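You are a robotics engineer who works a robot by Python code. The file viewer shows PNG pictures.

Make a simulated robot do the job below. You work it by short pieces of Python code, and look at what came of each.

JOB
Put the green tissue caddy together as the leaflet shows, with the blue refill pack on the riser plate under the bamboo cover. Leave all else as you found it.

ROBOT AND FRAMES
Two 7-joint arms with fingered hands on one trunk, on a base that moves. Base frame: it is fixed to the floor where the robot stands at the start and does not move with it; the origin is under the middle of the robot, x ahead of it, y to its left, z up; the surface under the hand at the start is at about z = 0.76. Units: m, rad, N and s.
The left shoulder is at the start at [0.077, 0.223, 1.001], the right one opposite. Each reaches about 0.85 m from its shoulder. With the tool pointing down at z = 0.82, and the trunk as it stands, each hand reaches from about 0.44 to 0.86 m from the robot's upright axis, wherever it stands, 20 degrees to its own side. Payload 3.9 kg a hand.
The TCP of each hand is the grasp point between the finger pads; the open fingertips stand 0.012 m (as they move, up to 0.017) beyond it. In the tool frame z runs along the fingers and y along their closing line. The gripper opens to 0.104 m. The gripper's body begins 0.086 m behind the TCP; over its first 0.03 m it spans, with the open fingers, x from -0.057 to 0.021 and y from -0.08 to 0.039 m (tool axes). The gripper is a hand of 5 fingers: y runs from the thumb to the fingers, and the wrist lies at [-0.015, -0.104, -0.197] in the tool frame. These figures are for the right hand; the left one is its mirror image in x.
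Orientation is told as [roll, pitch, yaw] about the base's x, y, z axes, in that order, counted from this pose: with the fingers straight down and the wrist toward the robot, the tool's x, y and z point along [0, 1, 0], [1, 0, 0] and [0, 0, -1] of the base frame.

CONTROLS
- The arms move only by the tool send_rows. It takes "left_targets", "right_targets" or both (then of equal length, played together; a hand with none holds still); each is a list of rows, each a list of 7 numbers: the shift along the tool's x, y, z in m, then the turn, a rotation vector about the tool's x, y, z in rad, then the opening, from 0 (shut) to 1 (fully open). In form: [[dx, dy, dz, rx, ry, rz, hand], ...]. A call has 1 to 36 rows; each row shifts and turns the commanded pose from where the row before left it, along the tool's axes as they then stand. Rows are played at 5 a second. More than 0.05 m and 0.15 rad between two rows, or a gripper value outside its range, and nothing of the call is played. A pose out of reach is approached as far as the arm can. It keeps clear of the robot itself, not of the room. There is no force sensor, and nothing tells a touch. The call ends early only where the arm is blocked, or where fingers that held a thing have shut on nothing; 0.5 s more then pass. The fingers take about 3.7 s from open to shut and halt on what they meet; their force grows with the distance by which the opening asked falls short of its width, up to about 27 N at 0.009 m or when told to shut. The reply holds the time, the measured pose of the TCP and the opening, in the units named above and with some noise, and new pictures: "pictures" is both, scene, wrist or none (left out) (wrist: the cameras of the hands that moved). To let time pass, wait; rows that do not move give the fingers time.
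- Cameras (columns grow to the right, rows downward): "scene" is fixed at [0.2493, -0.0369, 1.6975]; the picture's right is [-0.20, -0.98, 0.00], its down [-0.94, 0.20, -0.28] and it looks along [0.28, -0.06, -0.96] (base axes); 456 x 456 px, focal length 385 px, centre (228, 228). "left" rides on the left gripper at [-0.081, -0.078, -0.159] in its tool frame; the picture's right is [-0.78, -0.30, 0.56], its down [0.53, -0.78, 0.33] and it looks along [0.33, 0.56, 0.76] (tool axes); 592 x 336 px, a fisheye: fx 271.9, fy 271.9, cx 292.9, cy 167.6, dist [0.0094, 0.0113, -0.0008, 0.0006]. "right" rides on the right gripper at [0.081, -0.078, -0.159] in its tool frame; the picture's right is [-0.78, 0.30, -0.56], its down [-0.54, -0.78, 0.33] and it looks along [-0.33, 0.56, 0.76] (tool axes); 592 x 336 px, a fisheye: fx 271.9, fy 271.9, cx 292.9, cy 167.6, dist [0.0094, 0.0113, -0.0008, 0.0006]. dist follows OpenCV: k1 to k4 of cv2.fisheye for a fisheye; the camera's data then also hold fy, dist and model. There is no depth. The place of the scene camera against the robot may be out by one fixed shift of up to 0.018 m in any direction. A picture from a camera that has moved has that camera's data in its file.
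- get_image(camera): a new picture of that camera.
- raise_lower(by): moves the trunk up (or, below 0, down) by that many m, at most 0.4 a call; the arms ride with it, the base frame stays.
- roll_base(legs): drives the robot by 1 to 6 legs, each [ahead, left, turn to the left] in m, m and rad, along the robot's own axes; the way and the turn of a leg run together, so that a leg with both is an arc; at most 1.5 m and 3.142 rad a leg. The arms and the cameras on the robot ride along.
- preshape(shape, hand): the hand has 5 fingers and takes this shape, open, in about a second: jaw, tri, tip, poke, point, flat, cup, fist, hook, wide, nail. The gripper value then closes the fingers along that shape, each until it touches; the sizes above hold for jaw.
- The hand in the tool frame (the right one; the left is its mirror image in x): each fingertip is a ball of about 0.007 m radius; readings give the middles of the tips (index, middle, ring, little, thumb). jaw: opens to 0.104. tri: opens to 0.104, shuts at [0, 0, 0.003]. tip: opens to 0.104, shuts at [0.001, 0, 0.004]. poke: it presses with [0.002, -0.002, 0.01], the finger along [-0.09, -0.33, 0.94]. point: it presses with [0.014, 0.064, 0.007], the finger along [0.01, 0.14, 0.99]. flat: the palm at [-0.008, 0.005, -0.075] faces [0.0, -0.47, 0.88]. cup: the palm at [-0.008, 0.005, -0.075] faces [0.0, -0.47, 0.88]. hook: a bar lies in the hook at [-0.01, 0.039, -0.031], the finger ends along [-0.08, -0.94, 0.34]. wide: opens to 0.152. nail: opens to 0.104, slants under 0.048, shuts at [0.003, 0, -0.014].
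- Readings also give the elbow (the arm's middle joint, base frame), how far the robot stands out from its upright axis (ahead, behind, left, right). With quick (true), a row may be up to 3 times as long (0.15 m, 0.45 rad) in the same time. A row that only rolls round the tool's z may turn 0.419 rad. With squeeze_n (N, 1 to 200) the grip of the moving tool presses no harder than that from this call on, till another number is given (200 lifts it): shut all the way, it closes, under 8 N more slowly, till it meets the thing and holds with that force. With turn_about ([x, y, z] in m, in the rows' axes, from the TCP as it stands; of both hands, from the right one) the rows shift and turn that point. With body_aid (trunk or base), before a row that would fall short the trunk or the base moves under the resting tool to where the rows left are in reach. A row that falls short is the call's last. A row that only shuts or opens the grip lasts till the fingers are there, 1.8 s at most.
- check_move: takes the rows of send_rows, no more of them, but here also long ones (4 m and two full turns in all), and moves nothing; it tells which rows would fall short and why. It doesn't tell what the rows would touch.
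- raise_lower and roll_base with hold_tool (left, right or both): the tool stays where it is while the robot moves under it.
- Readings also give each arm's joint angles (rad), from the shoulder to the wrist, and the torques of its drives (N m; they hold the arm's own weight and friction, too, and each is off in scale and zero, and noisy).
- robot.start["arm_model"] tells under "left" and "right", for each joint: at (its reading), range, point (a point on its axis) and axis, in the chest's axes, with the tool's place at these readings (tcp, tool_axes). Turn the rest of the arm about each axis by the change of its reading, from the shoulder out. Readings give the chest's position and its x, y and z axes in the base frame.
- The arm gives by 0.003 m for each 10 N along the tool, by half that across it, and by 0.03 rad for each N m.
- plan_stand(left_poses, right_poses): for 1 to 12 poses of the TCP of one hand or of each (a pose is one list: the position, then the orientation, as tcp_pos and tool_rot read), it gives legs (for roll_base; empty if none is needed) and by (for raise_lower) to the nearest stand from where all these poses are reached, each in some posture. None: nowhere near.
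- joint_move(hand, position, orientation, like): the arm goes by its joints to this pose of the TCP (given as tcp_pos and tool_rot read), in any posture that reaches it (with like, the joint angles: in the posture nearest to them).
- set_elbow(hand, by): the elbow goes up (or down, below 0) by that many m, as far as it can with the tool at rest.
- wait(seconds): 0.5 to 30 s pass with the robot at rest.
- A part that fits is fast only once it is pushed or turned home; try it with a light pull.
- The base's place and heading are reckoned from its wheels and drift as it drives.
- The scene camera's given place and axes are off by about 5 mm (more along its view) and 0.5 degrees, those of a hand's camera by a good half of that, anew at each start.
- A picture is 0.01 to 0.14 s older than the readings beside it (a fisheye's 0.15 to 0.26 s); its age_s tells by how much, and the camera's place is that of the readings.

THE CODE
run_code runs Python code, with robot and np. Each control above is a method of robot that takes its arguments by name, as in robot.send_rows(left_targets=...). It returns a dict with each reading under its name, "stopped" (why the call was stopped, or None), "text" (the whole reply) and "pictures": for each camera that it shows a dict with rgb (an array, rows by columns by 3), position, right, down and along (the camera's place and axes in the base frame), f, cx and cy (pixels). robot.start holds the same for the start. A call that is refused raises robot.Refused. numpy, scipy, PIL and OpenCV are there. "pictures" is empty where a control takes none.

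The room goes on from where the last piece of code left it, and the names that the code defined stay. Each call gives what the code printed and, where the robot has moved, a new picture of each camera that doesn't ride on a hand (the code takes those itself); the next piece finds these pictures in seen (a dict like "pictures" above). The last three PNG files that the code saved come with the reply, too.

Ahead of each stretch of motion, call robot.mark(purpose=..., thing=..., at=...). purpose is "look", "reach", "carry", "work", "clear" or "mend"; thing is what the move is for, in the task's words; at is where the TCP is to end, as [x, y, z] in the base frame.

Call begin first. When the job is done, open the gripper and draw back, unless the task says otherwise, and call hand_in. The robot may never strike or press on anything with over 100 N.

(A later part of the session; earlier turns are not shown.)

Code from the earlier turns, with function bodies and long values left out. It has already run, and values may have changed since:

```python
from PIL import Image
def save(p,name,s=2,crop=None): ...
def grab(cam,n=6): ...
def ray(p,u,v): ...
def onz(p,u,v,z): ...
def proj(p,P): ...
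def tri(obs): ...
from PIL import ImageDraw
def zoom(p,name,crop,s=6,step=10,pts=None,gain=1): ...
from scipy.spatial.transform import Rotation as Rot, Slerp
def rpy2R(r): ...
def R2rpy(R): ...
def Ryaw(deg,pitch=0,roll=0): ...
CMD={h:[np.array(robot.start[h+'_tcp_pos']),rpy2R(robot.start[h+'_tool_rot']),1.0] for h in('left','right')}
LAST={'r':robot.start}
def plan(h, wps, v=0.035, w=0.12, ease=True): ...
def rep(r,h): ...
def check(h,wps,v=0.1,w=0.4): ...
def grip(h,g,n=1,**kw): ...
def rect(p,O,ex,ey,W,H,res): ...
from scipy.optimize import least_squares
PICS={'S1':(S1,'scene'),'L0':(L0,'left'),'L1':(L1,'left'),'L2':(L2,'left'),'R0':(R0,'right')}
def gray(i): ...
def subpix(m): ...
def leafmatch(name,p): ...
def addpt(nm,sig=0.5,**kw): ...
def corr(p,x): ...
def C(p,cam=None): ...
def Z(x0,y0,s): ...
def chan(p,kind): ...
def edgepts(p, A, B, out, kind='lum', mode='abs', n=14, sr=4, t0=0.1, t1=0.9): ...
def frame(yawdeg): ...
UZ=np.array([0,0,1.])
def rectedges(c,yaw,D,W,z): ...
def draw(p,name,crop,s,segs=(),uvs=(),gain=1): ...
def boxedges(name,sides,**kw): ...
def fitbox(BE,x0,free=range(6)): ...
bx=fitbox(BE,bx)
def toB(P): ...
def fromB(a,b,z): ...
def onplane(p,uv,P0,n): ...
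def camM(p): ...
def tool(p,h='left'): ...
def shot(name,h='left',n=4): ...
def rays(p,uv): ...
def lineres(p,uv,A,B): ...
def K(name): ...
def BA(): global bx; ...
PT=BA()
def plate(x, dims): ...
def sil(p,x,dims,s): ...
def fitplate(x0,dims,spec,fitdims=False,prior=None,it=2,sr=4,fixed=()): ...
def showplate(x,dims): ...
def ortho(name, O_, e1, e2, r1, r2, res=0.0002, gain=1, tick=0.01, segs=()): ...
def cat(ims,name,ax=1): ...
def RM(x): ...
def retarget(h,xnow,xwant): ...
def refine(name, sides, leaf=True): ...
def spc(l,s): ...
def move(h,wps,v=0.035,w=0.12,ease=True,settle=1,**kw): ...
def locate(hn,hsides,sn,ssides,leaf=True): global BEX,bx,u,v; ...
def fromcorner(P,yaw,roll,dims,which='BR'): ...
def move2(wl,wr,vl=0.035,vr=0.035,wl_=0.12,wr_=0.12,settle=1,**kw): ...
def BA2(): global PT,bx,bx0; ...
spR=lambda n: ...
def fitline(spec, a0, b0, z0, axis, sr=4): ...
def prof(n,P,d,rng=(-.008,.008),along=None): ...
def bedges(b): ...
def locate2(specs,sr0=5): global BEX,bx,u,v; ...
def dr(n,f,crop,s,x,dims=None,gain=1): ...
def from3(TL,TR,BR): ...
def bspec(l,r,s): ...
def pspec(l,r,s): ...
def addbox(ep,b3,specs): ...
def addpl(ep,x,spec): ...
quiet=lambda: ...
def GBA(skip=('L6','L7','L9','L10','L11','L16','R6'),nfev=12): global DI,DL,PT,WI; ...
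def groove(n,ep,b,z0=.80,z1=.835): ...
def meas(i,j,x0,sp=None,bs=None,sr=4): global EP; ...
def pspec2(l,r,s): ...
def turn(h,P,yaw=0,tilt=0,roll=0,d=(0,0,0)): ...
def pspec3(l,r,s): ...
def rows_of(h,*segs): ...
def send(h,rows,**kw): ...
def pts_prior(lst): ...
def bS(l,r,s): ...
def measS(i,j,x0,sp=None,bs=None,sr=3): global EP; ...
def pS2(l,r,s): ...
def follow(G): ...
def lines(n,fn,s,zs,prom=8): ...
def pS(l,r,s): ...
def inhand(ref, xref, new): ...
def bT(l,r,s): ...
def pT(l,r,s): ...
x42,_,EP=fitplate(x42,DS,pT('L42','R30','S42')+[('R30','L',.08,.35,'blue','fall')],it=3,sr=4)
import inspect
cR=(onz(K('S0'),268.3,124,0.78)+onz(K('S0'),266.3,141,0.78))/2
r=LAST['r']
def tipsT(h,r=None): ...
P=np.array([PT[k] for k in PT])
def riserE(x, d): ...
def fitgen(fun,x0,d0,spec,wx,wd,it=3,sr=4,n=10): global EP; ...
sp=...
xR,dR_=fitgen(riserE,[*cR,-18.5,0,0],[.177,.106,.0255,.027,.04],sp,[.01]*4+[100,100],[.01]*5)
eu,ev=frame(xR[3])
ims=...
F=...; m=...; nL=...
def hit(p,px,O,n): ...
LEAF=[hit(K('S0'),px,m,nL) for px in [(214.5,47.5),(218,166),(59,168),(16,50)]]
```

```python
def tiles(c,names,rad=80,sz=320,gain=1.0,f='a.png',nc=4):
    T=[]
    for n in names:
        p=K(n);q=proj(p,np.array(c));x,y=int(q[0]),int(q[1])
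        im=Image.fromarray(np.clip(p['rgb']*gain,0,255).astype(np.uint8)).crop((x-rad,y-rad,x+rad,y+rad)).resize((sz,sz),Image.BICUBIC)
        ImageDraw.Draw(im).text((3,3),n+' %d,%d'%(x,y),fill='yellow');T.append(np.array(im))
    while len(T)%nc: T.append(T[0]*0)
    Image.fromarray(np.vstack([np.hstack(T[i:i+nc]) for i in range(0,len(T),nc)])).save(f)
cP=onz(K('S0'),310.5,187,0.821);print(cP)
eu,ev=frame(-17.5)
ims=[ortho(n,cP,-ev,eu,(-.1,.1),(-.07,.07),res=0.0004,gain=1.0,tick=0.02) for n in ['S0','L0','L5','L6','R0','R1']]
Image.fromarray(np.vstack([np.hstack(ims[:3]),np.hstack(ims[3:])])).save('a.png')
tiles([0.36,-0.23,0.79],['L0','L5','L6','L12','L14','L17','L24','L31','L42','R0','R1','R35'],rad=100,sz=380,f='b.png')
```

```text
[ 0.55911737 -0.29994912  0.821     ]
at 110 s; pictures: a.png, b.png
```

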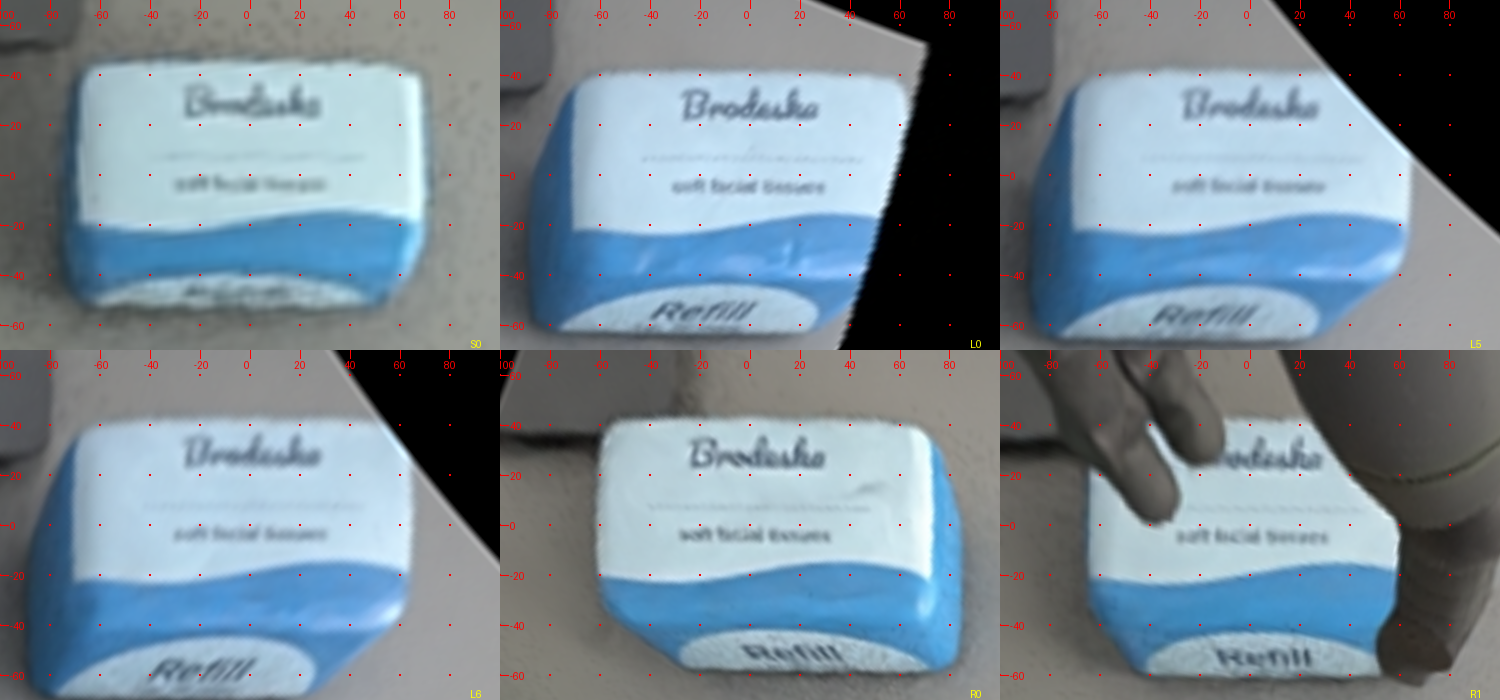

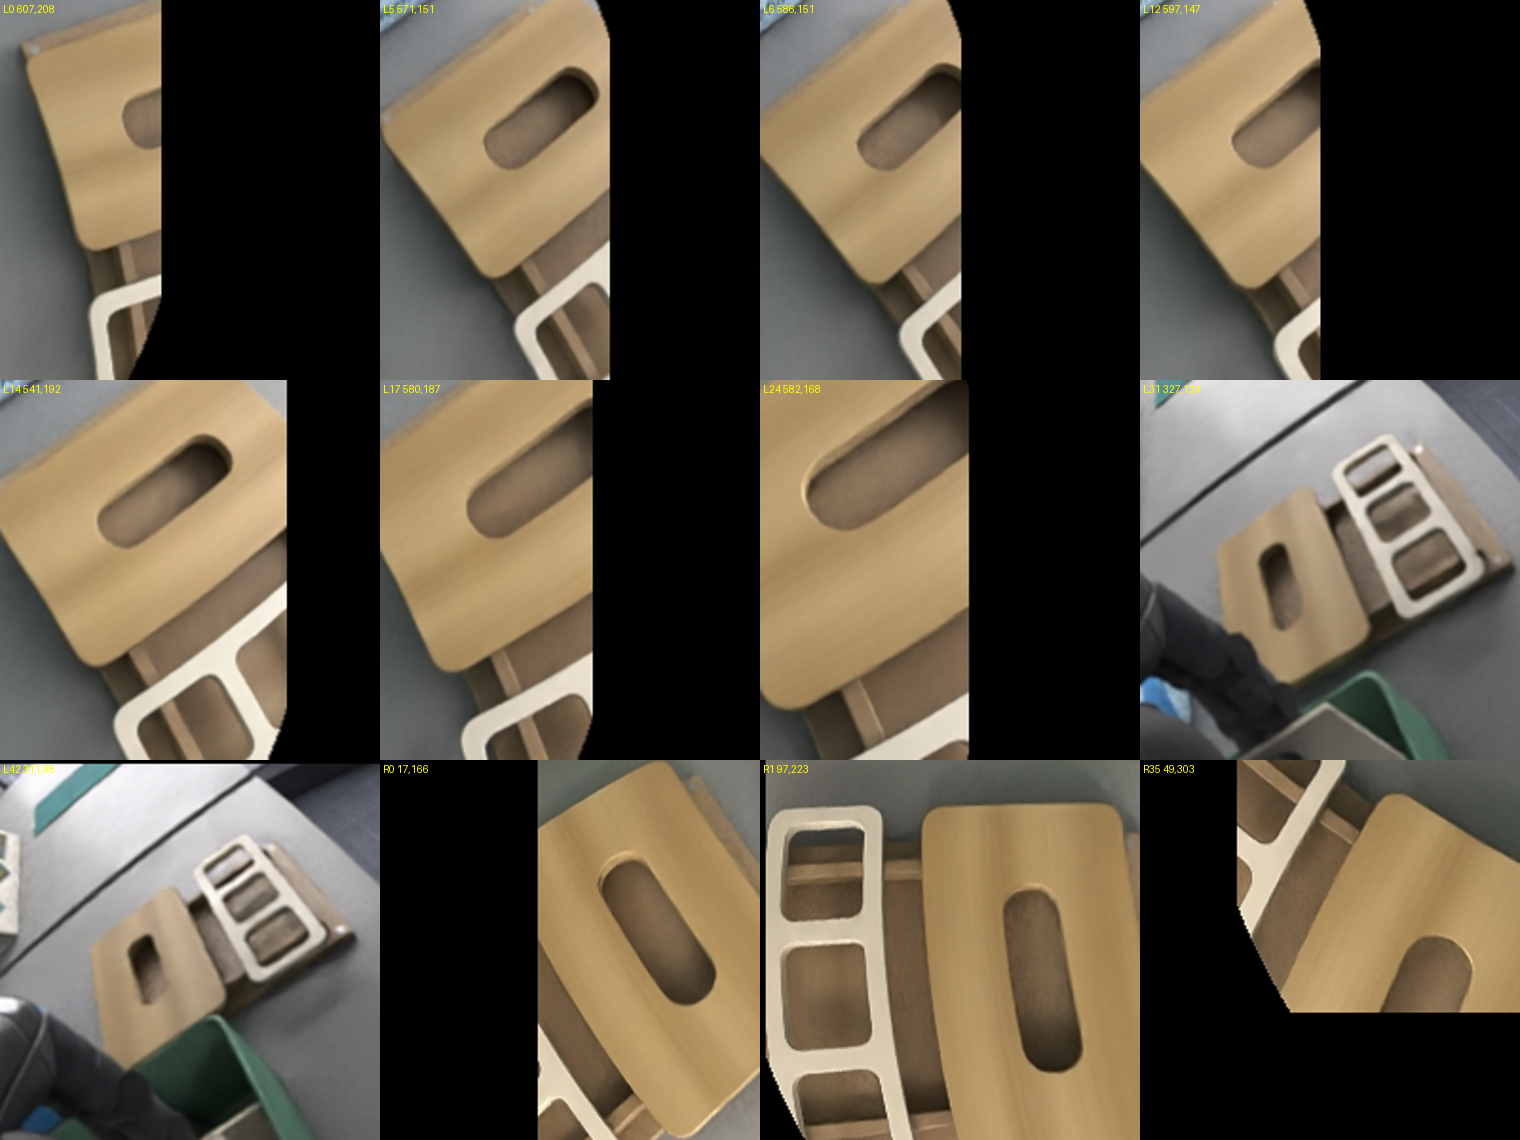

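```python
import cv2
def sdfmin(p,uv,z):
    cx,cy,yaw,L_,W_,zt,r_,zb=z;eu,ev=frame(yaw);M=np.array([eu,ev,UZ])
    D=np.array([ray(p,*q) for q in uv]) if uv.shape[1]==2 else uv
    o=M@(p['position']-np.array([cx,cy,(zt+zb)/2]));D=D@M.T;hf=np.array([W_/2,L_/2,(zt-zb)/2])-r_
    t0=-(D@o);t=t0[:,None]+np.linspace(-.1,.1,401)[None]
    q=np.abs(o+t[...,None]*D[:,None])-hf
    return (np.linalg.norm(np.maximum(q,0),axis=-1)+np.minimum(q.max(-1),0)).min(1)-r_
zP=np.array([0.5605,-0.3005,-17.5,0.142,0.088,0.821,0.012,0.765])
SP={};T=[]
for n in ['S0','L0','L5','L6','R0','R1']:
    p=K(n);q=proj(p,cP-[0,0,.025]);x,y=int(q[0]),int(q[1]);rad=45 if n[0]=='S' else 80
    H_,W_=p['rgb'].shape[:2];x0,y0,x1,y1=max(0,x-rad),max(0,y-rad),min(W_,x+rad),min(H_,y+rad)
    I=cv2.resize(p['rgb'][y0:y1,x0:x1].astype(np.float32),None,fx=4,fy=4,interpolation=cv2.INTER_CUBIC)
    m=((I[...,2]-I[...,0]>45)|(I[...,2]>(180 if n[0]!='R' else 168))&(I[...,2]-I[...,0]>-8)).astype(np.uint8)
    cs=max(cv2.findContours(m,cv2.RETR_EXTERNAL,cv2.CHAIN_APPROX_NONE)[0],key=cv2.contourArea)[::12,0]
    ok=(cs.min(1)>4)&(cs[:,0]<m.shape[1]-5)&(cs[:,1]<m.shape[0]-5);cs=cs[ok]
    uv=(cs+.5)/4-.5+[x0,y0];e=sdfmin(p,uv,zP);k=abs(e)<0.005
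    SP[n]=np.array([ray(p,*q) for q in uv[k]])
    J=np.clip(I,0,255).astype(np.uint8)
    for c in cs[k]: cv2.circle(J,(int(c[0]),int(c[1])),2,(255,0,0),-1)
    T.append(cv2.resize(J,(450,450)))
sc=np.array([.001,.001,.5,.001,.001,.001,.001,.001])
S_=least_squares(lambda y:np.r_[np.concatenate([sdfmin(K(n),SP[n],zP+y*sc)/.001 for n in SP]),y[5]*2,y[7]*3],np.zeros(8),loss='soft_l1',diff_step=None)
zP=zP+S_.x*sc;print(zP.round(4),[(n,np.median(sdfmin(K(n),SP[n],zP)).round(4),np.std(sdfmin(K(n),SP[n],zP)).round(4)) for n in SP])
Image.fromarray(np.vstack([np.hstack(T[:3]),np.hstack(T[3:])])).save('a.png')
```

```text
[  0.5651  -0.3046 -17.6362   0.1431   0.0877   0.8211   0.0173   0.7618] [('S0', np.float64(-0.0005), np.float64(0.0006)), ('L0', np.float64(0.0001), np.float64(0.0013)), ('L5', np.float64(0.0001), np.float64(0.0008)), ('L6', np.float64(0.0004), np.float64(0.001)), ('R0', np.float64(0.0002), np.float64(0.0005)), ('R1', np.float64(-0.0001), np.float64(0.0025))]
at 110 s; pictures: a.png
```

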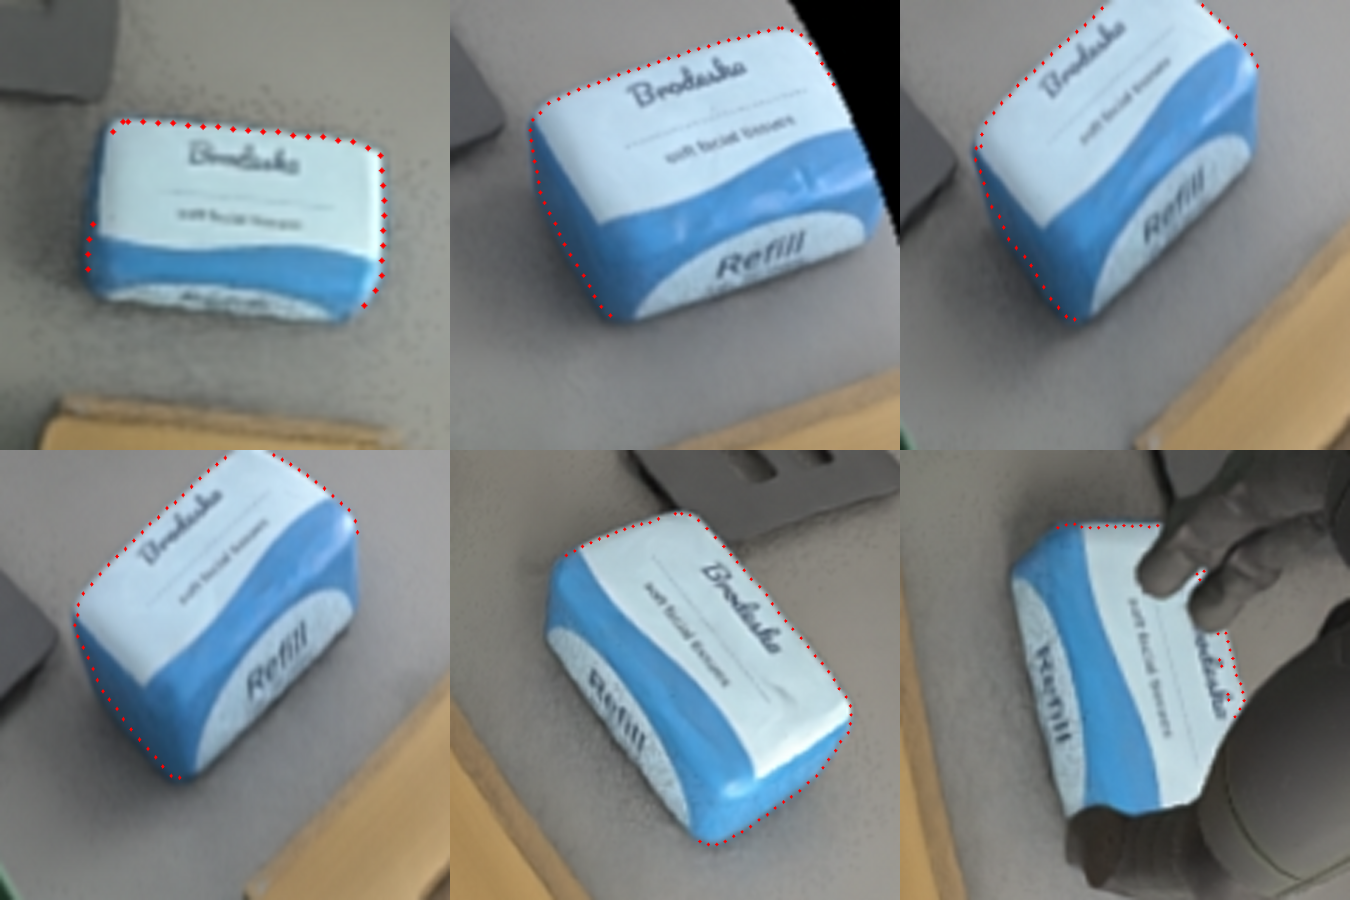

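```python
zP=np.array([0.5655,-0.3035,-17.5,0.142,0.080,0.821,0.010,0.765])
for it in range(2):
  SP={};T=[]
  for n in ['S0','L0','L5','L6','R0','R1']:
    p=K(n);q=proj(p,cP-[0,0,.025]);x,y=int(q[0]),int(q[1]);rad=45 if n[0]=='S' else 80
    H_,W_=p['rgb'].shape[:2];x0,y0,x1,y1=max(0,x-rad),max(0,y-rad),min(W_,x+rad),min(H_,y+rad)
    I=cv2.resize(p['rgb'][y0:y1,x0:x1].astype(np.float32),None,fx=4,fy=4,interpolation=cv2.INTER_CUBIC)
    br=I[...,2]-I[...,0];b0=np.median(br[:12])if n!='R1' else -10
    m=((br-b0>30)|(I[...,2]>(150 if n[0]=='L' else 135))&(br-b0>13)).astype(np.uint8)
    cs=max(cv2.findContours(m,cv2.RETR_EXTERNAL,cv2.CHAIN_APPROX_NONE)[0],key=cv2.contourArea)[::12,0]
    ok=(cs.min(1)>4)&(cs[:,0]<m.shape[1]-5)&(cs[:,1]<m.shape[0]-5);cs=cs[ok]
    uv=(cs+.5)/4-.5+[x0,y0];e=sdfmin(p,uv,zP);k=abs(e)<(0.008,0.003)[it]
    if n=='R1': k&=uv[:,0]<285
    SP[n]=np.array([ray(p,*q) for q in uv[k]])
    J=np.clip(I,0,255).astype(np.uint8)
    for c in cs[k]: cv2.circle(J,(int(c[0]),int(c[1])),2,(255,0,0),-1)
    T.append(cv2.resize(J,(450,450)))
  S_=least_squares(lambda y:np.r_[np.concatenate([sdfmin(K(n),SP[n],zP+y*sc)/.001 for n in SP]),[(zP[5]+y[5]*.001-.821)*1000]*20,[(zP[7]+y[7]*.001-.765)*1000]*40],np.zeros(8),loss='soft_l1')
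  zP=zP+S_.x*sc;print(zP.round(4),[(n,float(np.median(sdfmin(K(n),SP[n],zP)).round(4)),float(np.std(sdfmin(K(n),SP[n],zP)).round(4))) for n in SP])
Image.fromarray(np.vstack([np.hstack(T[:3]),np.hstack(T[3:])])).save('a.png')
c=onz(K('S0'),311,256,0.80);print(c)
eu,ev=frame(-18)
ims=[ortho(n,c,-ev,eu,(-.12,.12),(-.18,.08),res=0.0005,gain=1.0,tick=0.02) for n in ['S0','L14','L31','R0','R1','R35']]
Image.fromarray(np.vstack([np.hstack(ims[:3]),np.hstack(ims[3:])])).save('b.png')
```

```text
[  0.566   -0.3049 -18.1216   0.1468   0.088    0.8207   0.0164   0.7647] [('S0', 0.0002, 0.0012), ('L0', 0.0003, 0.0021), ('L5', 0.0001, 0.0008), ('L6', -0.0001, 0.0009), ('R0', -0.0004, 0.0008), ('R1', 0.0002, 0.0013)]
[  0.566   -0.3049 -18.1826   0.1469   0.0879   0.8207   0.0163   0.7647] [('S0', 0.0002, 0.0011), ('L0', 0.0004, 0.001), ('L5', 0.0001, 0.0008), ('L6', -0.0001, 0.0009), ('R0', -0.0004, 0.0008), ('R1', 0.0002, 0.0005)]
[ 0.39533953 -0.26177366  0.8       ]
at 110 s; pictures: a.png, b.png
```

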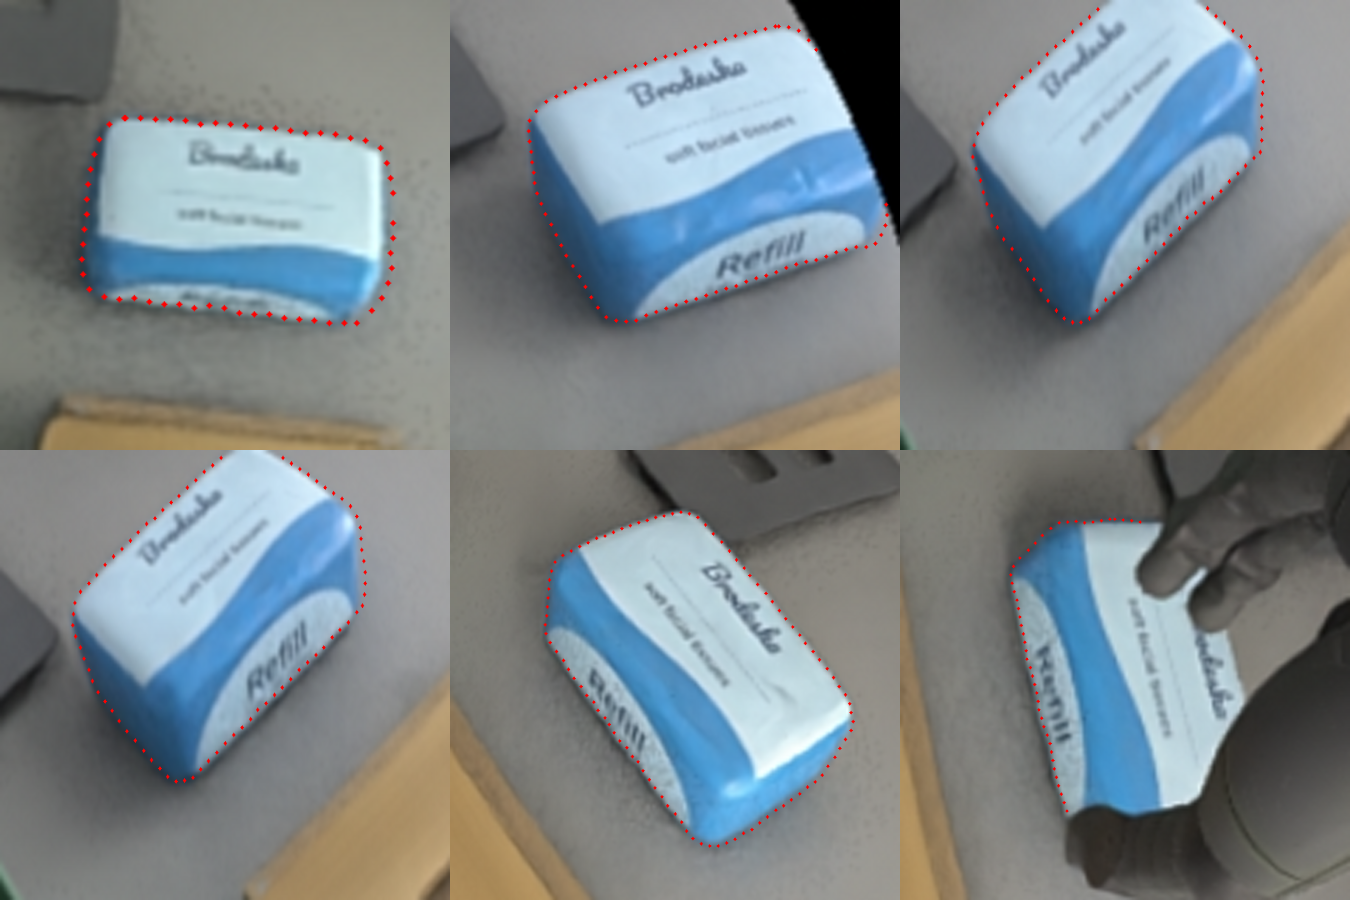

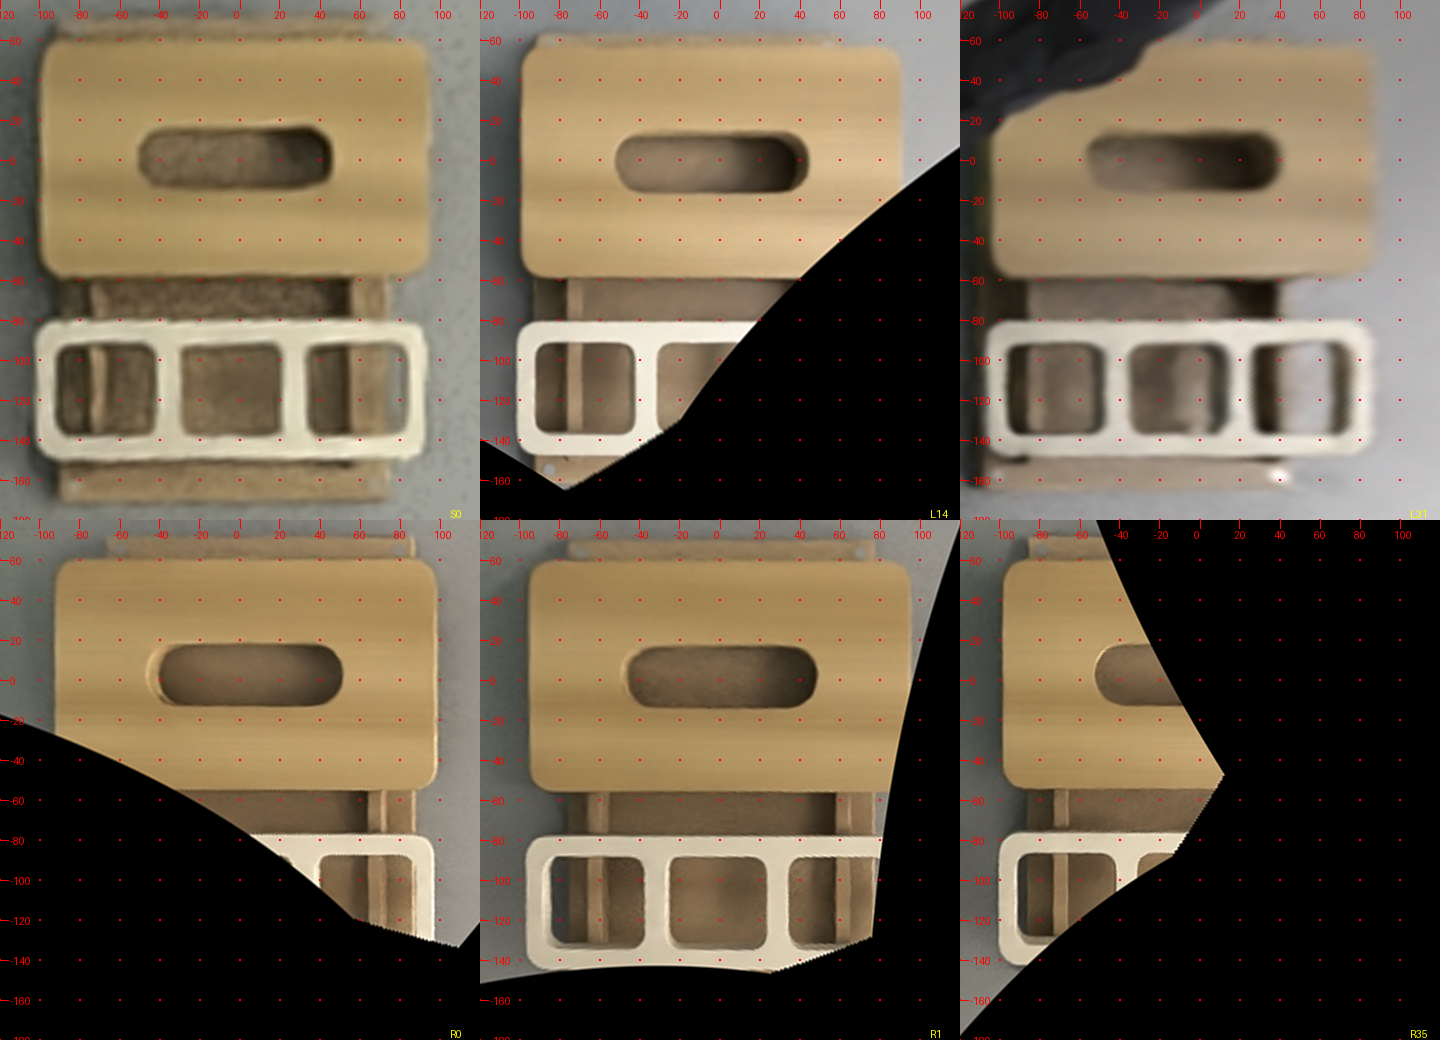

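```python
def Rl(yaw,lean=0,pitch=0): return Ryaw(yaw,pitch)@Rot.from_euler('y',lean,degrees=True).as_matrix()
gR=np.array([0.7515,-0.2415,0.7775]);RR=Rl(-18.7,-5)
print(np.degrees(R2rpy(RR)),RR@np.array([-0.015,-0.104,-0.197]))
check('right',[(gR+[0,0,0.05],RR,0.33),(gR,None,None),(gR+[-.01,0,0.11],None,None),(fromB(0.035,0,0.885),Rl(bx[2]+90,-5),None),(fromB(0.035,0,0.778),None,None)])
check('left',[(CMD['left'][0]+[0,0,0.07],None,0.16),(fromB(0.08,0.19,0.89),Ryaw(bx[2]-90,-5),None)])
```

```text
[ -5.    0.  -18.7] [-0.09779594  0.03545296  0.19755769]
right hand would fall short: row 4, 5, 6, 7, 11 (row 4: joint 1, 2 at its end (1 is at the shoulder); short by 0.037 m and 0.209 rad; another posture of the arm reaches the last pose; with body_aid the robot looks for a place from which the rows are in reach)
right fingertips at the last pose, as now bent (base frame): [[0.531, -0.002, 0.775], [0.548, -0.007, 0.777], [0.553, -0.033, 0.837], [0.563, -0.037, 0.845], [0.531, -0.041, 0.777]]
every row is in reach
left fingertips at the last pose, as now bent (base frame): [[0.613, 0.15, 0.888], [0.628, 0.145, 0.889], [0.65, 0.156, 0.956], [0.661, 0.154, 0.961], [0.623, 0.159, 0.889]]
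at 110 s; pictures: scene
```

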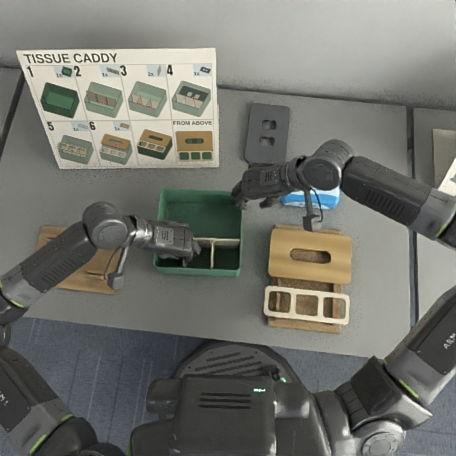

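```python
am=robot.start['arm_model']['right'];print(am)
print(robot.start['right_joint angles'],robot.start['left_joint angles'],robot.start['chest position'],robot.start['chest axes'])
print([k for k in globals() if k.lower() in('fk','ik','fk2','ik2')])
for n in ['R1','R2','R7','R18']:
    r=PICS[n][0].get('r');print(n,r['right_joint angles'],r['right_tcp_pos'],np.degrees(r['right_tool_rot']).round(0),r['right_elbow'],r['chest position'])
```

```text
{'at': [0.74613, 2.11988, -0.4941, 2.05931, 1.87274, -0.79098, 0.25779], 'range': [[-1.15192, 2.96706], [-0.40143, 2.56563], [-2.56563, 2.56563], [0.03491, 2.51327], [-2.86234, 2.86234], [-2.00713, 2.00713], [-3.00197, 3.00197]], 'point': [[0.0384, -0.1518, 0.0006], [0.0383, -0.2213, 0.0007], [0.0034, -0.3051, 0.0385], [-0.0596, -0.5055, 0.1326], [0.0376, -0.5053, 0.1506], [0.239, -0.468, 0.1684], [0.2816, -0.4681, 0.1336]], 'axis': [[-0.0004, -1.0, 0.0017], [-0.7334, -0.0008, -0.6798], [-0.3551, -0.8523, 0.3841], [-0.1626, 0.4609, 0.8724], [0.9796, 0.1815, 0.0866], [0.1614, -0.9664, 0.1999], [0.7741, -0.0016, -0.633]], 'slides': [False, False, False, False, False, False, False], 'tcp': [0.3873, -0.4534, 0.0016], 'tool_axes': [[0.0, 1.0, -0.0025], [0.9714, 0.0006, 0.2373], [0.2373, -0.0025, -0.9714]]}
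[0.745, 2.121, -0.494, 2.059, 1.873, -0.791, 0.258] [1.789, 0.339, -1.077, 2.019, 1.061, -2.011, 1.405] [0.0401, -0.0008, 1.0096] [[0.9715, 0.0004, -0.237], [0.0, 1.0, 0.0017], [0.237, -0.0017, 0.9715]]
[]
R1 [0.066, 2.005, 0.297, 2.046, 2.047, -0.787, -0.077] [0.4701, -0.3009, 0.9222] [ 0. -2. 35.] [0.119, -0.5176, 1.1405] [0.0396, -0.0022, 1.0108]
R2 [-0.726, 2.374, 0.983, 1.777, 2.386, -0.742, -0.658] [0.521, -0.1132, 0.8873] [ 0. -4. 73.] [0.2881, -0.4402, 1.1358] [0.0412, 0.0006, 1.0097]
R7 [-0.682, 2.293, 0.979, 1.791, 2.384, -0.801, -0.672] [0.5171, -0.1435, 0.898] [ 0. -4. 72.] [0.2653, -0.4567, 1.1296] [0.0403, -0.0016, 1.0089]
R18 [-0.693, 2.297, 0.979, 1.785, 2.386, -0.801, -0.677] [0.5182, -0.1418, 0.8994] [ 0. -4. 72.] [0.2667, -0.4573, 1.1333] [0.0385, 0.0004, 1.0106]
at 110 s; pictures: none, as the robot has not moved
```

```python
def fk(h,q):
    am=robot.start['arm_model'][h];r=LAST['r'];Cp=np.array(r['chest position']);CA=np.array(r['chest axes']).T
    R_=np.eye(3);t=np.zeros(3);pts=[]
    for i in range(7):
        p=np.array(am['point'][i]);a=np.array(am['axis'][i]);Ri=Rot.from_rotvec(a/np.linalg.norm(a)*(q[i]-am['at'][i])).as_matrix()
        pts.append(Cp+CA@(R_@p+t));t=R_@(p-Ri@p)+t;R_=R_@Ri
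    return Cp+CA@(R_@np.array(am['tcp'])+t),CA@R_@np.array(am['tool_axes']).T,pts
def ik(h,P,R_,q0,wreg=1e-3,fix=None):
    rg=np.array(robot.start['arm_model'][h]['range']);q0=np.clip(q0,rg[:,0]+.021,rg[:,1]-.021)
    def f(q):
        p,M,_=fk(h,q);return np.r_[p-P,0.2*Rot.from_matrix(M@R_.T).as_rotvec(),wreg*(q-q0),[] if fix is None else [q[fix[0]]-fix[1]]]
    s=least_squares(f,q0,bounds=(rg[:,0]+.02,rg[:,1]-.02),max_nfev=40);return s.x,np.linalg.norm(s.fun[:6])
q=np.array(LAST['r']['right_joint angles']);print(fk('right',q)[0],fk('right',q)[2][3])
rng=np.random.default_rng(0);rg=np.array(am['range'])
for nm,P,R_ in [('riser',gR,RR),('box',fromB(0.035,0,0.778),Rl(bx[2]+90,-5))]:
    print(nm);S=[]
    for i in range(40):
        q0=np.array([rng.uniform(-1,2.8),rng.uniform(0,2.5),rng.uniform(-2,2),1.5,rng.uniform(0,2.8),-1,0])
        s,e=ik('right',P,R_,q0)
        if e<1e-3: S.append(np.r_[s,fk('right',s)[2][3]])
    S=np.array(S).reshape(-1,10);print(S[np.argsort(S[:,0])].round(2)[::2])
```

```text
[ 0.51590138 -0.14042601  0.89982909] [ 0.26848696 -0.45544852  1.1303322 ]
riser
[[ 1.3  -0.1   0.14  0.97 -0.42 -1.41  0.2   0.37 -0.19  0.86]
 [ 1.31 -0.14  0.23  0.97 -0.49 -1.39  0.16  0.37 -0.18  0.86]
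 [ 1.35  0.18 -0.43  0.97  0.1  -1.46  0.5   0.38 -0.27  0.87]
 [ 1.36  0.2  -0.49  0.97  0.15 -1.46  0.53  0.38 -0.28  0.88]
 [ 1.38  0.23 -0.57  0.97  0.22 -1.45  0.57  0.38 -0.29  0.88]
 [ 1.38  0.24 -0.59  0.97  0.24 -1.44  0.58  0.38 -0.29  0.88]
 [ 1.44 -0.36  0.77  0.97 -0.94 -1.21 -0.06  0.37 -0.12  0.9 ]
 [ 1.46 -0.38  0.83  0.97 -0.98 -1.19 -0.07  0.37 -0.11  0.91]
 [ 1.5   0.36 -0.94  0.97  0.52 -1.38  0.74  0.38 -0.32  0.92]
 [ 1.54  0.38 -1.05  0.97  0.61 -1.35  0.79  0.38 -0.33  0.93]
 [ 1.58  0.4  -1.15  0.97  0.68 -1.33  0.82  0.38 -0.33  0.94]
 [ 1.64  0.42 -1.28  0.97  0.78 -1.29  0.87  0.38 -0.34  0.95]
 [ 1.69  0.43 -1.42  0.97  0.87 -1.24  0.91  0.38 -0.34  0.97]
 [ 1.71  0.44 -1.46  0.97  0.9  -1.23  0.92  0.38 -0.34  0.97]]
box
[[ 0.97  0.04 -0.35  1.72  0.8  -1.82 -0.62  0.31 -0.23  0.77]
 [ 1.05  0.2  -0.52  1.72  0.97 -1.68 -0.5   0.32 -0.28  0.79]
 [ 1.08  0.25 -0.58  1.72  1.02 -1.63 -0.47  0.33 -0.29  0.8 ]
 [ 1.11  0.29 -0.64  1.72  1.06 -1.58 -0.44  0.33 -0.3   0.81]
 [ 1.23  0.41 -0.84  1.72  1.2  -1.42 -0.36  0.34 -0.34  0.85]
 [ 1.29  0.46 -0.94  1.72  1.26 -1.34 -0.34  0.35 -0.35  0.86]
 [ 1.37  0.5  -1.05  1.72  1.32 -1.26 -0.31  0.35 -0.36  0.88]
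 [ 1.47  0.55 -1.19  1.72  1.4  -1.15 -0.29  0.35 -0.38  0.91]
 [ 1.51  0.56 -1.25  1.72  1.43 -1.11 -0.28  0.35 -0.38  0.92]
 [ 1.61  0.58 -1.38  1.72  1.49 -1.02 -0.27  0.36 -0.38  0.95]
 [ 1.71  0.59 -1.52  1.72  1.56 -0.93 -0.26  0.36 -0.39  0.97]
 [ 1.76  0.59 -1.59  1.72  1.6  -0.88 -0.26  0.36 -0.39  0.99]
 [ 1.8   0.59 -1.64  1.72  1.63 -0.85 -0.27  0.36 -0.39  1.  ]
 [ 1.97  0.56 -1.87  1.72  1.77 -0.69 -0.29  0.36 -0.38  1.04]]
at 110 s; pictures: none, as the robot has not moved
```

```python
def sim(h,q0,q1,show=False):
    Ps=[fk(h,q0+(q1-q0)*t) for t in np.linspace(0,1,13)];P=np.array([p[0] for p in Ps]);d=P[-1]-P[0]
    t=np.clip((P-P[0])@d/(d@d),0,1);dev=np.linalg.norm(P-P[0]-t[:,None]*d,axis=1)
    if show:
        for p in Ps: print('   ',p[0].round(3),np.degrees(R2rpy(p[1])).round(0),'elbow',p[2][3].round(2))
    return round(dev.max(),3),round(min(P[0,2],P[-1,2])-P[:,2].min(),3)
q=np.array(LAST['r']['right_joint angles'])
for P,R_ in [(gR+[0,0,.09],RR),(np.array([0.65,-0.28,0.9]),Ryaw(0)),(np.array([0.56,-0.3,0.9]),Ryaw(20)),(np.array([0.52,-0.3,0.9]),Ryaw(20))]:
    for q3 in(-0.8,-1.2,-1.6,-2.0):
        s,e=ik('right',P,R_,np.array([1.7,.5,-1.4,1.3,1.1,-1.2,.5]),fix=(2,q3))
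        print(P.round(2),s.round(2),round(e,4),sim('right',q,s))
s,e=ik('right',gR+[0,0,.09],RR,np.array([1.7,.5,-1.4,1.3,1.1,-1.2,.5]),fix=(2,-1.2));sim('right',q,s,True)
```

```text
[ 0.75 -0.24  0.87] [ 1.61  0.31 -0.8   0.95  0.48 -1.54  0.63] 0.0 (np.float64(0.424), np.float64(0.155))
[ 0.75 -0.24  0.87] [ 1.76  0.4  -1.2   0.95  0.8  -1.43  0.77] 0.0 (np.float64(0.394), np.float64(0.156))
[ 0.75 -0.24  0.87] [ 1.93  0.43 -1.6   0.95  1.11 -1.29  0.88] 0.0 (np.float64(0.374), np.float64(0.165))
[ 0.75 -0.24  0.87] [ 2.1   0.39 -2.    0.95  1.41 -1.12  0.93] 0.0 (np.float64(0.355), np.float64(0.181))
[ 0.65 -0.28  0.9 ] [ 1.52  0.74 -0.8   1.53  0.94 -1.57  0.52] 0.0 (np.float64(0.269), np.float64(0.077))
[ 0.65 -0.28  0.9 ] [ 1.76  0.85 -1.2   1.53  1.14 -1.38  0.63] 0.0 (np.float64(0.256), np.float64(0.075))
[ 0.65 -0.28  0.9 ] [ 2.03  0.88 -1.6   1.53  1.3  -1.21  0.7 ] 0.0 (np.float64(0.246), np.float64(0.078))
[ 0.65 -0.28  0.9 ] [ 2.29  0.84 -2.    1.53  1.47 -1.02  0.74] 0.0 (np.float64(0.238), np.float64(0.087))
[ 0.56 -0.3   0.9 ] [ 1.46  1.06 -0.8   1.81  1.32 -1.44  0.28] 0.0 (np.float64(0.162), np.float64(0.029))
[ 0.56 -0.3   0.9 ] [ 1.76  1.15 -1.2   1.81  1.43 -1.27  0.32] 0.0 (np.float64(0.163), np.float64(0.03))
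[ 0.56 -0.3   0.9 ] [ 2.07  1.17 -1.6   1.81  1.52 -1.14  0.33] 0.0 (np.float64(0.164), np.float64(0.034))
[ 0.56 -0.3   0.9 ] [ 2.39  1.14 -2.    1.81  1.62 -1.    0.33] 0.0 (np.float64(0.162), np.float64(0.04))
[ 0.52 -0.3   0.9 ] [ 1.44  1.18 -0.8   1.96  1.37 -1.42  0.35] 0.0 (np.float64(0.129), np.float64(0.02))
[ 0.52 -0.3   0.9 ] [ 1.76  1.25 -1.2   1.96  1.45 -1.27  0.38] 0.0 (np.float64(0.134), np.float64(0.02))
[ 0.52 -0.3   0.9 ] [ 2.1   1.27 -1.6   1.96  1.52 -1.16  0.39] 0.0 (np.float64(0.14), np.float64(0.024))
[ 0.52 -0.3   0.9 ] [ 2.44  1.24 -2.    1.96  1.58 -1.05  0.39] 0.0 (np.float64(0.141), np.float64(0.03))
    [ 0.516 -0.14   0.9  ] [-0. -4. 72.] elbow [ 0.27 -0.46  1.13]
    [ 0.549 -0.262  0.927] [-4. -2. 54.] elbow [ 0.21 -0.49  1.13]
    [ 0.551 -0.377  0.94 ] [-5. -4. 37.] elbow [ 0.16 -0.52  1.12]
    [ 0.534 -0.471  0.93 ] [-2. -5. 21.] elbow [ 0.12 -0.54  1.08]
    [ 0.514 -0.535  0.894] [ 4. -5.  7.] elbow [ 0.1  -0.55  1.03]
    [ 0.506 -0.563  0.841] [11. -2. -3.] elbow [ 0.1  -0.55  0.98]
    [ 0.516 -0.556  0.785] [17.  3. -9.] elbow [ 0.12 -0.54  0.94]
    [ 0.544 -0.521  0.738] [ 21.   8. -12.] elbow [ 0.16 -0.52  0.9 ]
    [ 0.584 -0.466  0.713] [ 22.  13. -13.] elbow [ 0.21 -0.5   0.88]
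    [ 0.63  -0.402  0.712] [ 19.  15. -13.] elbow [ 0.26 -0.46  0.88]
    [ 0.676 -0.34   0.737] [ 13.  15. -14.] elbow [ 0.31 -0.43  0.9 ]
    [ 0.717 -0.286  0.789] [  4.  10. -16.] elbow [ 0.36 -0.38  0.94]
    [ 0.751 -0.242  0.867] [ -5.  -0. -19.] elbow [ 0.39 -0.33  0.99]
at 110 s; pictures: none, as the robot has not moved
```

```python
for P,R_ in [(np.array([0.56,-0.35,0.92]),Ryaw(10)),(np.array([0.58,-0.35,0.92]),Ryaw(0))]:
    s,e=ik('right',P,R_,np.array([1.7,.5,-1.4,1.3,1.1,-1.2,.5]),fix=(2,-1.3));print(s.round(2),sim('right',q,s,True))
```

```text
[ 0.516 -0.14   0.9  ] [-0. -4. 72.] elbow [ 0.27 -0.46  1.13]
    [ 0.527 -0.222  0.921] [-4. -0. 61.] elbow [ 0.22 -0.48  1.15]
    [ 0.524 -0.297  0.94 ] [-6.  1. 50.] elbow [ 0.18 -0.5   1.15]
    [ 0.512 -0.36   0.95 ] [-7.  0. 40.] elbow [ 0.14 -0.51  1.14]
    [ 0.495 -0.409  0.95 ] [-5. -1. 31.] elbow [ 0.11 -0.53  1.12]
    [ 0.481 -0.442  0.939] [-2. -2. 23.] elbow [ 0.08 -0.54  1.09]
    [ 0.475 -0.457  0.923] [ 2. -2. 17.] elbow [ 0.08 -0.54  1.06]
    [ 0.477 -0.457  0.905] [ 5. -2. 14.] elbow [ 0.08 -0.55  1.03]
    [ 0.487 -0.444  0.891] [ 8. -2. 12.] elbow [ 0.1  -0.55  1.01]
    [ 0.503 -0.423  0.885] [ 9. -1. 11.] elbow [ 0.12 -0.55  0.99]
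    [ 0.522 -0.397  0.887] [ 8. -0. 11.] elbow [ 0.15 -0.54  0.99]
    [ 0.542 -0.371  0.899] [ 5.  0. 11.] elbow [ 0.18 -0.53  1.  ]
    [ 0.56 -0.35  0.92] [-0.  0. 10.] elbow [ 0.21 -0.52  1.02]
[ 1.89  1.21 -1.3   1.77  1.42 -1.3   0.39] (np.float64(0.137), np.float64(0.015))
    [ 0.516 -0.14   0.9  ] [-0. -4. 72.] elbow [ 0.27 -0.46  1.13]
    [ 0.528 -0.225  0.921] [-4. -0. 60.] elbow [ 0.22 -0.48  1.15]
    [ 0.525 -0.303  0.939] [-6.  1. 48.] elbow [ 0.18 -0.5   1.15]
    [ 0.511 -0.369  0.947] [-6.  1. 37.] elbow [ 0.14 -0.51  1.14]
    [ 0.495 -0.419  0.944] [-4. -0. 27.] elbow [ 0.11 -0.53  1.11]
    [ 0.482 -0.451  0.931] [-0. -1. 19.] elbow [ 0.09 -0.54  1.08]
    [ 0.476 -0.466  0.912] [ 4. -1. 12.] elbow [ 0.08 -0.55  1.05]
    [ 0.481 -0.464  0.893] [ 7. -0.  8.] elbow [ 0.09 -0.55  1.02]
    [ 0.494 -0.449  0.878] [10.  1.  6.] elbow [ 0.11 -0.55  1.  ]
    [ 0.514 -0.425  0.873] [11.  2.  4.] elbow [ 0.13 -0.54  0.98]
    [ 0.536 -0.398  0.877] [9. 2. 3.] elbow [ 0.17 -0.54  0.98]
    [ 0.559 -0.372  0.893] [6. 2. 2.] elbow [ 0.2  -0.53  0.99]
    [ 0.58 -0.35  0.92] [-0.  0.  0.] elbow [ 0.23 -0.51  1.02]
[ 1.88  1.15 -1.3   1.74  1.3  -1.36  0.59] (np.float64(0.155), np.float64(0.027))
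at 110 s; pictures: none, as the robot has not moved
```

```python
pw=fromB(0.08,0.19,0.90)
robot.mark(purpose='clear',thing='second short divider',at=[float(x) for x in pw])
move('left',[(CMD['left'][0]+[0,0,0.004],None,None)],v=0.005,settle=0)
grip('left',0.16)
p=CMD['left'][0].copy()
move('left',[(p+[0,0,0.055],None,None),(p+[0.01,0.01,0.075],None,None),(pw,Ryaw(bx[2]-90,-5),None)],v=0.028,settle=1)
shot('L49');shot('R36','right');shot('S49','scene')
save(K('L49'),'a.png');zoom(K('R36'),'b.png',(90,0,350,260),4)
```

```text
left t 110.5 pos [0.4492, 0.0321, 0.8276] rot [  -1.1   -7.3 -101.6] w 0.0 err mm [-1.1  1.3  1.6] stopped None
   q [1.73, 0.693, -1.436, 1.817, 2.053, -1.073, -0.759] tau [14.09, 0.66, 5.48, 0.26, 0.47, 0.5, -0.07] elbow [0.3432, 0.4196, 0.98]
left t 112.1 pos [0.4491, 0.0322, 0.8274] rot [  -1.1   -7.4 -101.5] w 0.0186 err mm [-1.2  1.4  1.4] stopped None
   q [1.73, 0.693, -1.436, 1.819, 2.051, -1.073, -0.757] tau [14.46, 1.08, 5.98, 0.4, 0.63, 0.68, -0.11] elbow [0.3432, 0.4196, 0.98]
   tips [[-0.009, 0.0155, 0.0038], [0.0088, 0.0151, 0.0035], [0.0248, -0.0077, -0.0576], [0.0361, -0.0083, -0.0635], [0.0005, -0.0166, 0.0025]]
left t 115.0 pos [0.6245, 0.1514, 0.9028] rot [   0.    -5.2 -103.9] w 0.0186 err mm [0.6 0.  2.8] stopped None
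   q [1.88, 0.45, -1.351, 0.805, 2.175, -1.665, -1.344] tau [17.83, 1.03, 3.94, 1.09, 0.8, 0.34, -0.16] elbow [0.3774, 0.3479, 1.0262]
L49 tcp [0.6248 0.151  0.9023] rpy [   0.02   -4.97 -103.65] err mm [ 0.8 -0.4  2.3] deg [ 0.02 -0.03 -0.02]
R36 tcp [ 0.5169 -0.1425  0.8975] rpy [-0.   -3.97 72.  ] err mm [-0.6  0.6  1.5] deg [-0.03  0.01  0.18]
at 115 s; pictures: scene, a.png, b.png
```

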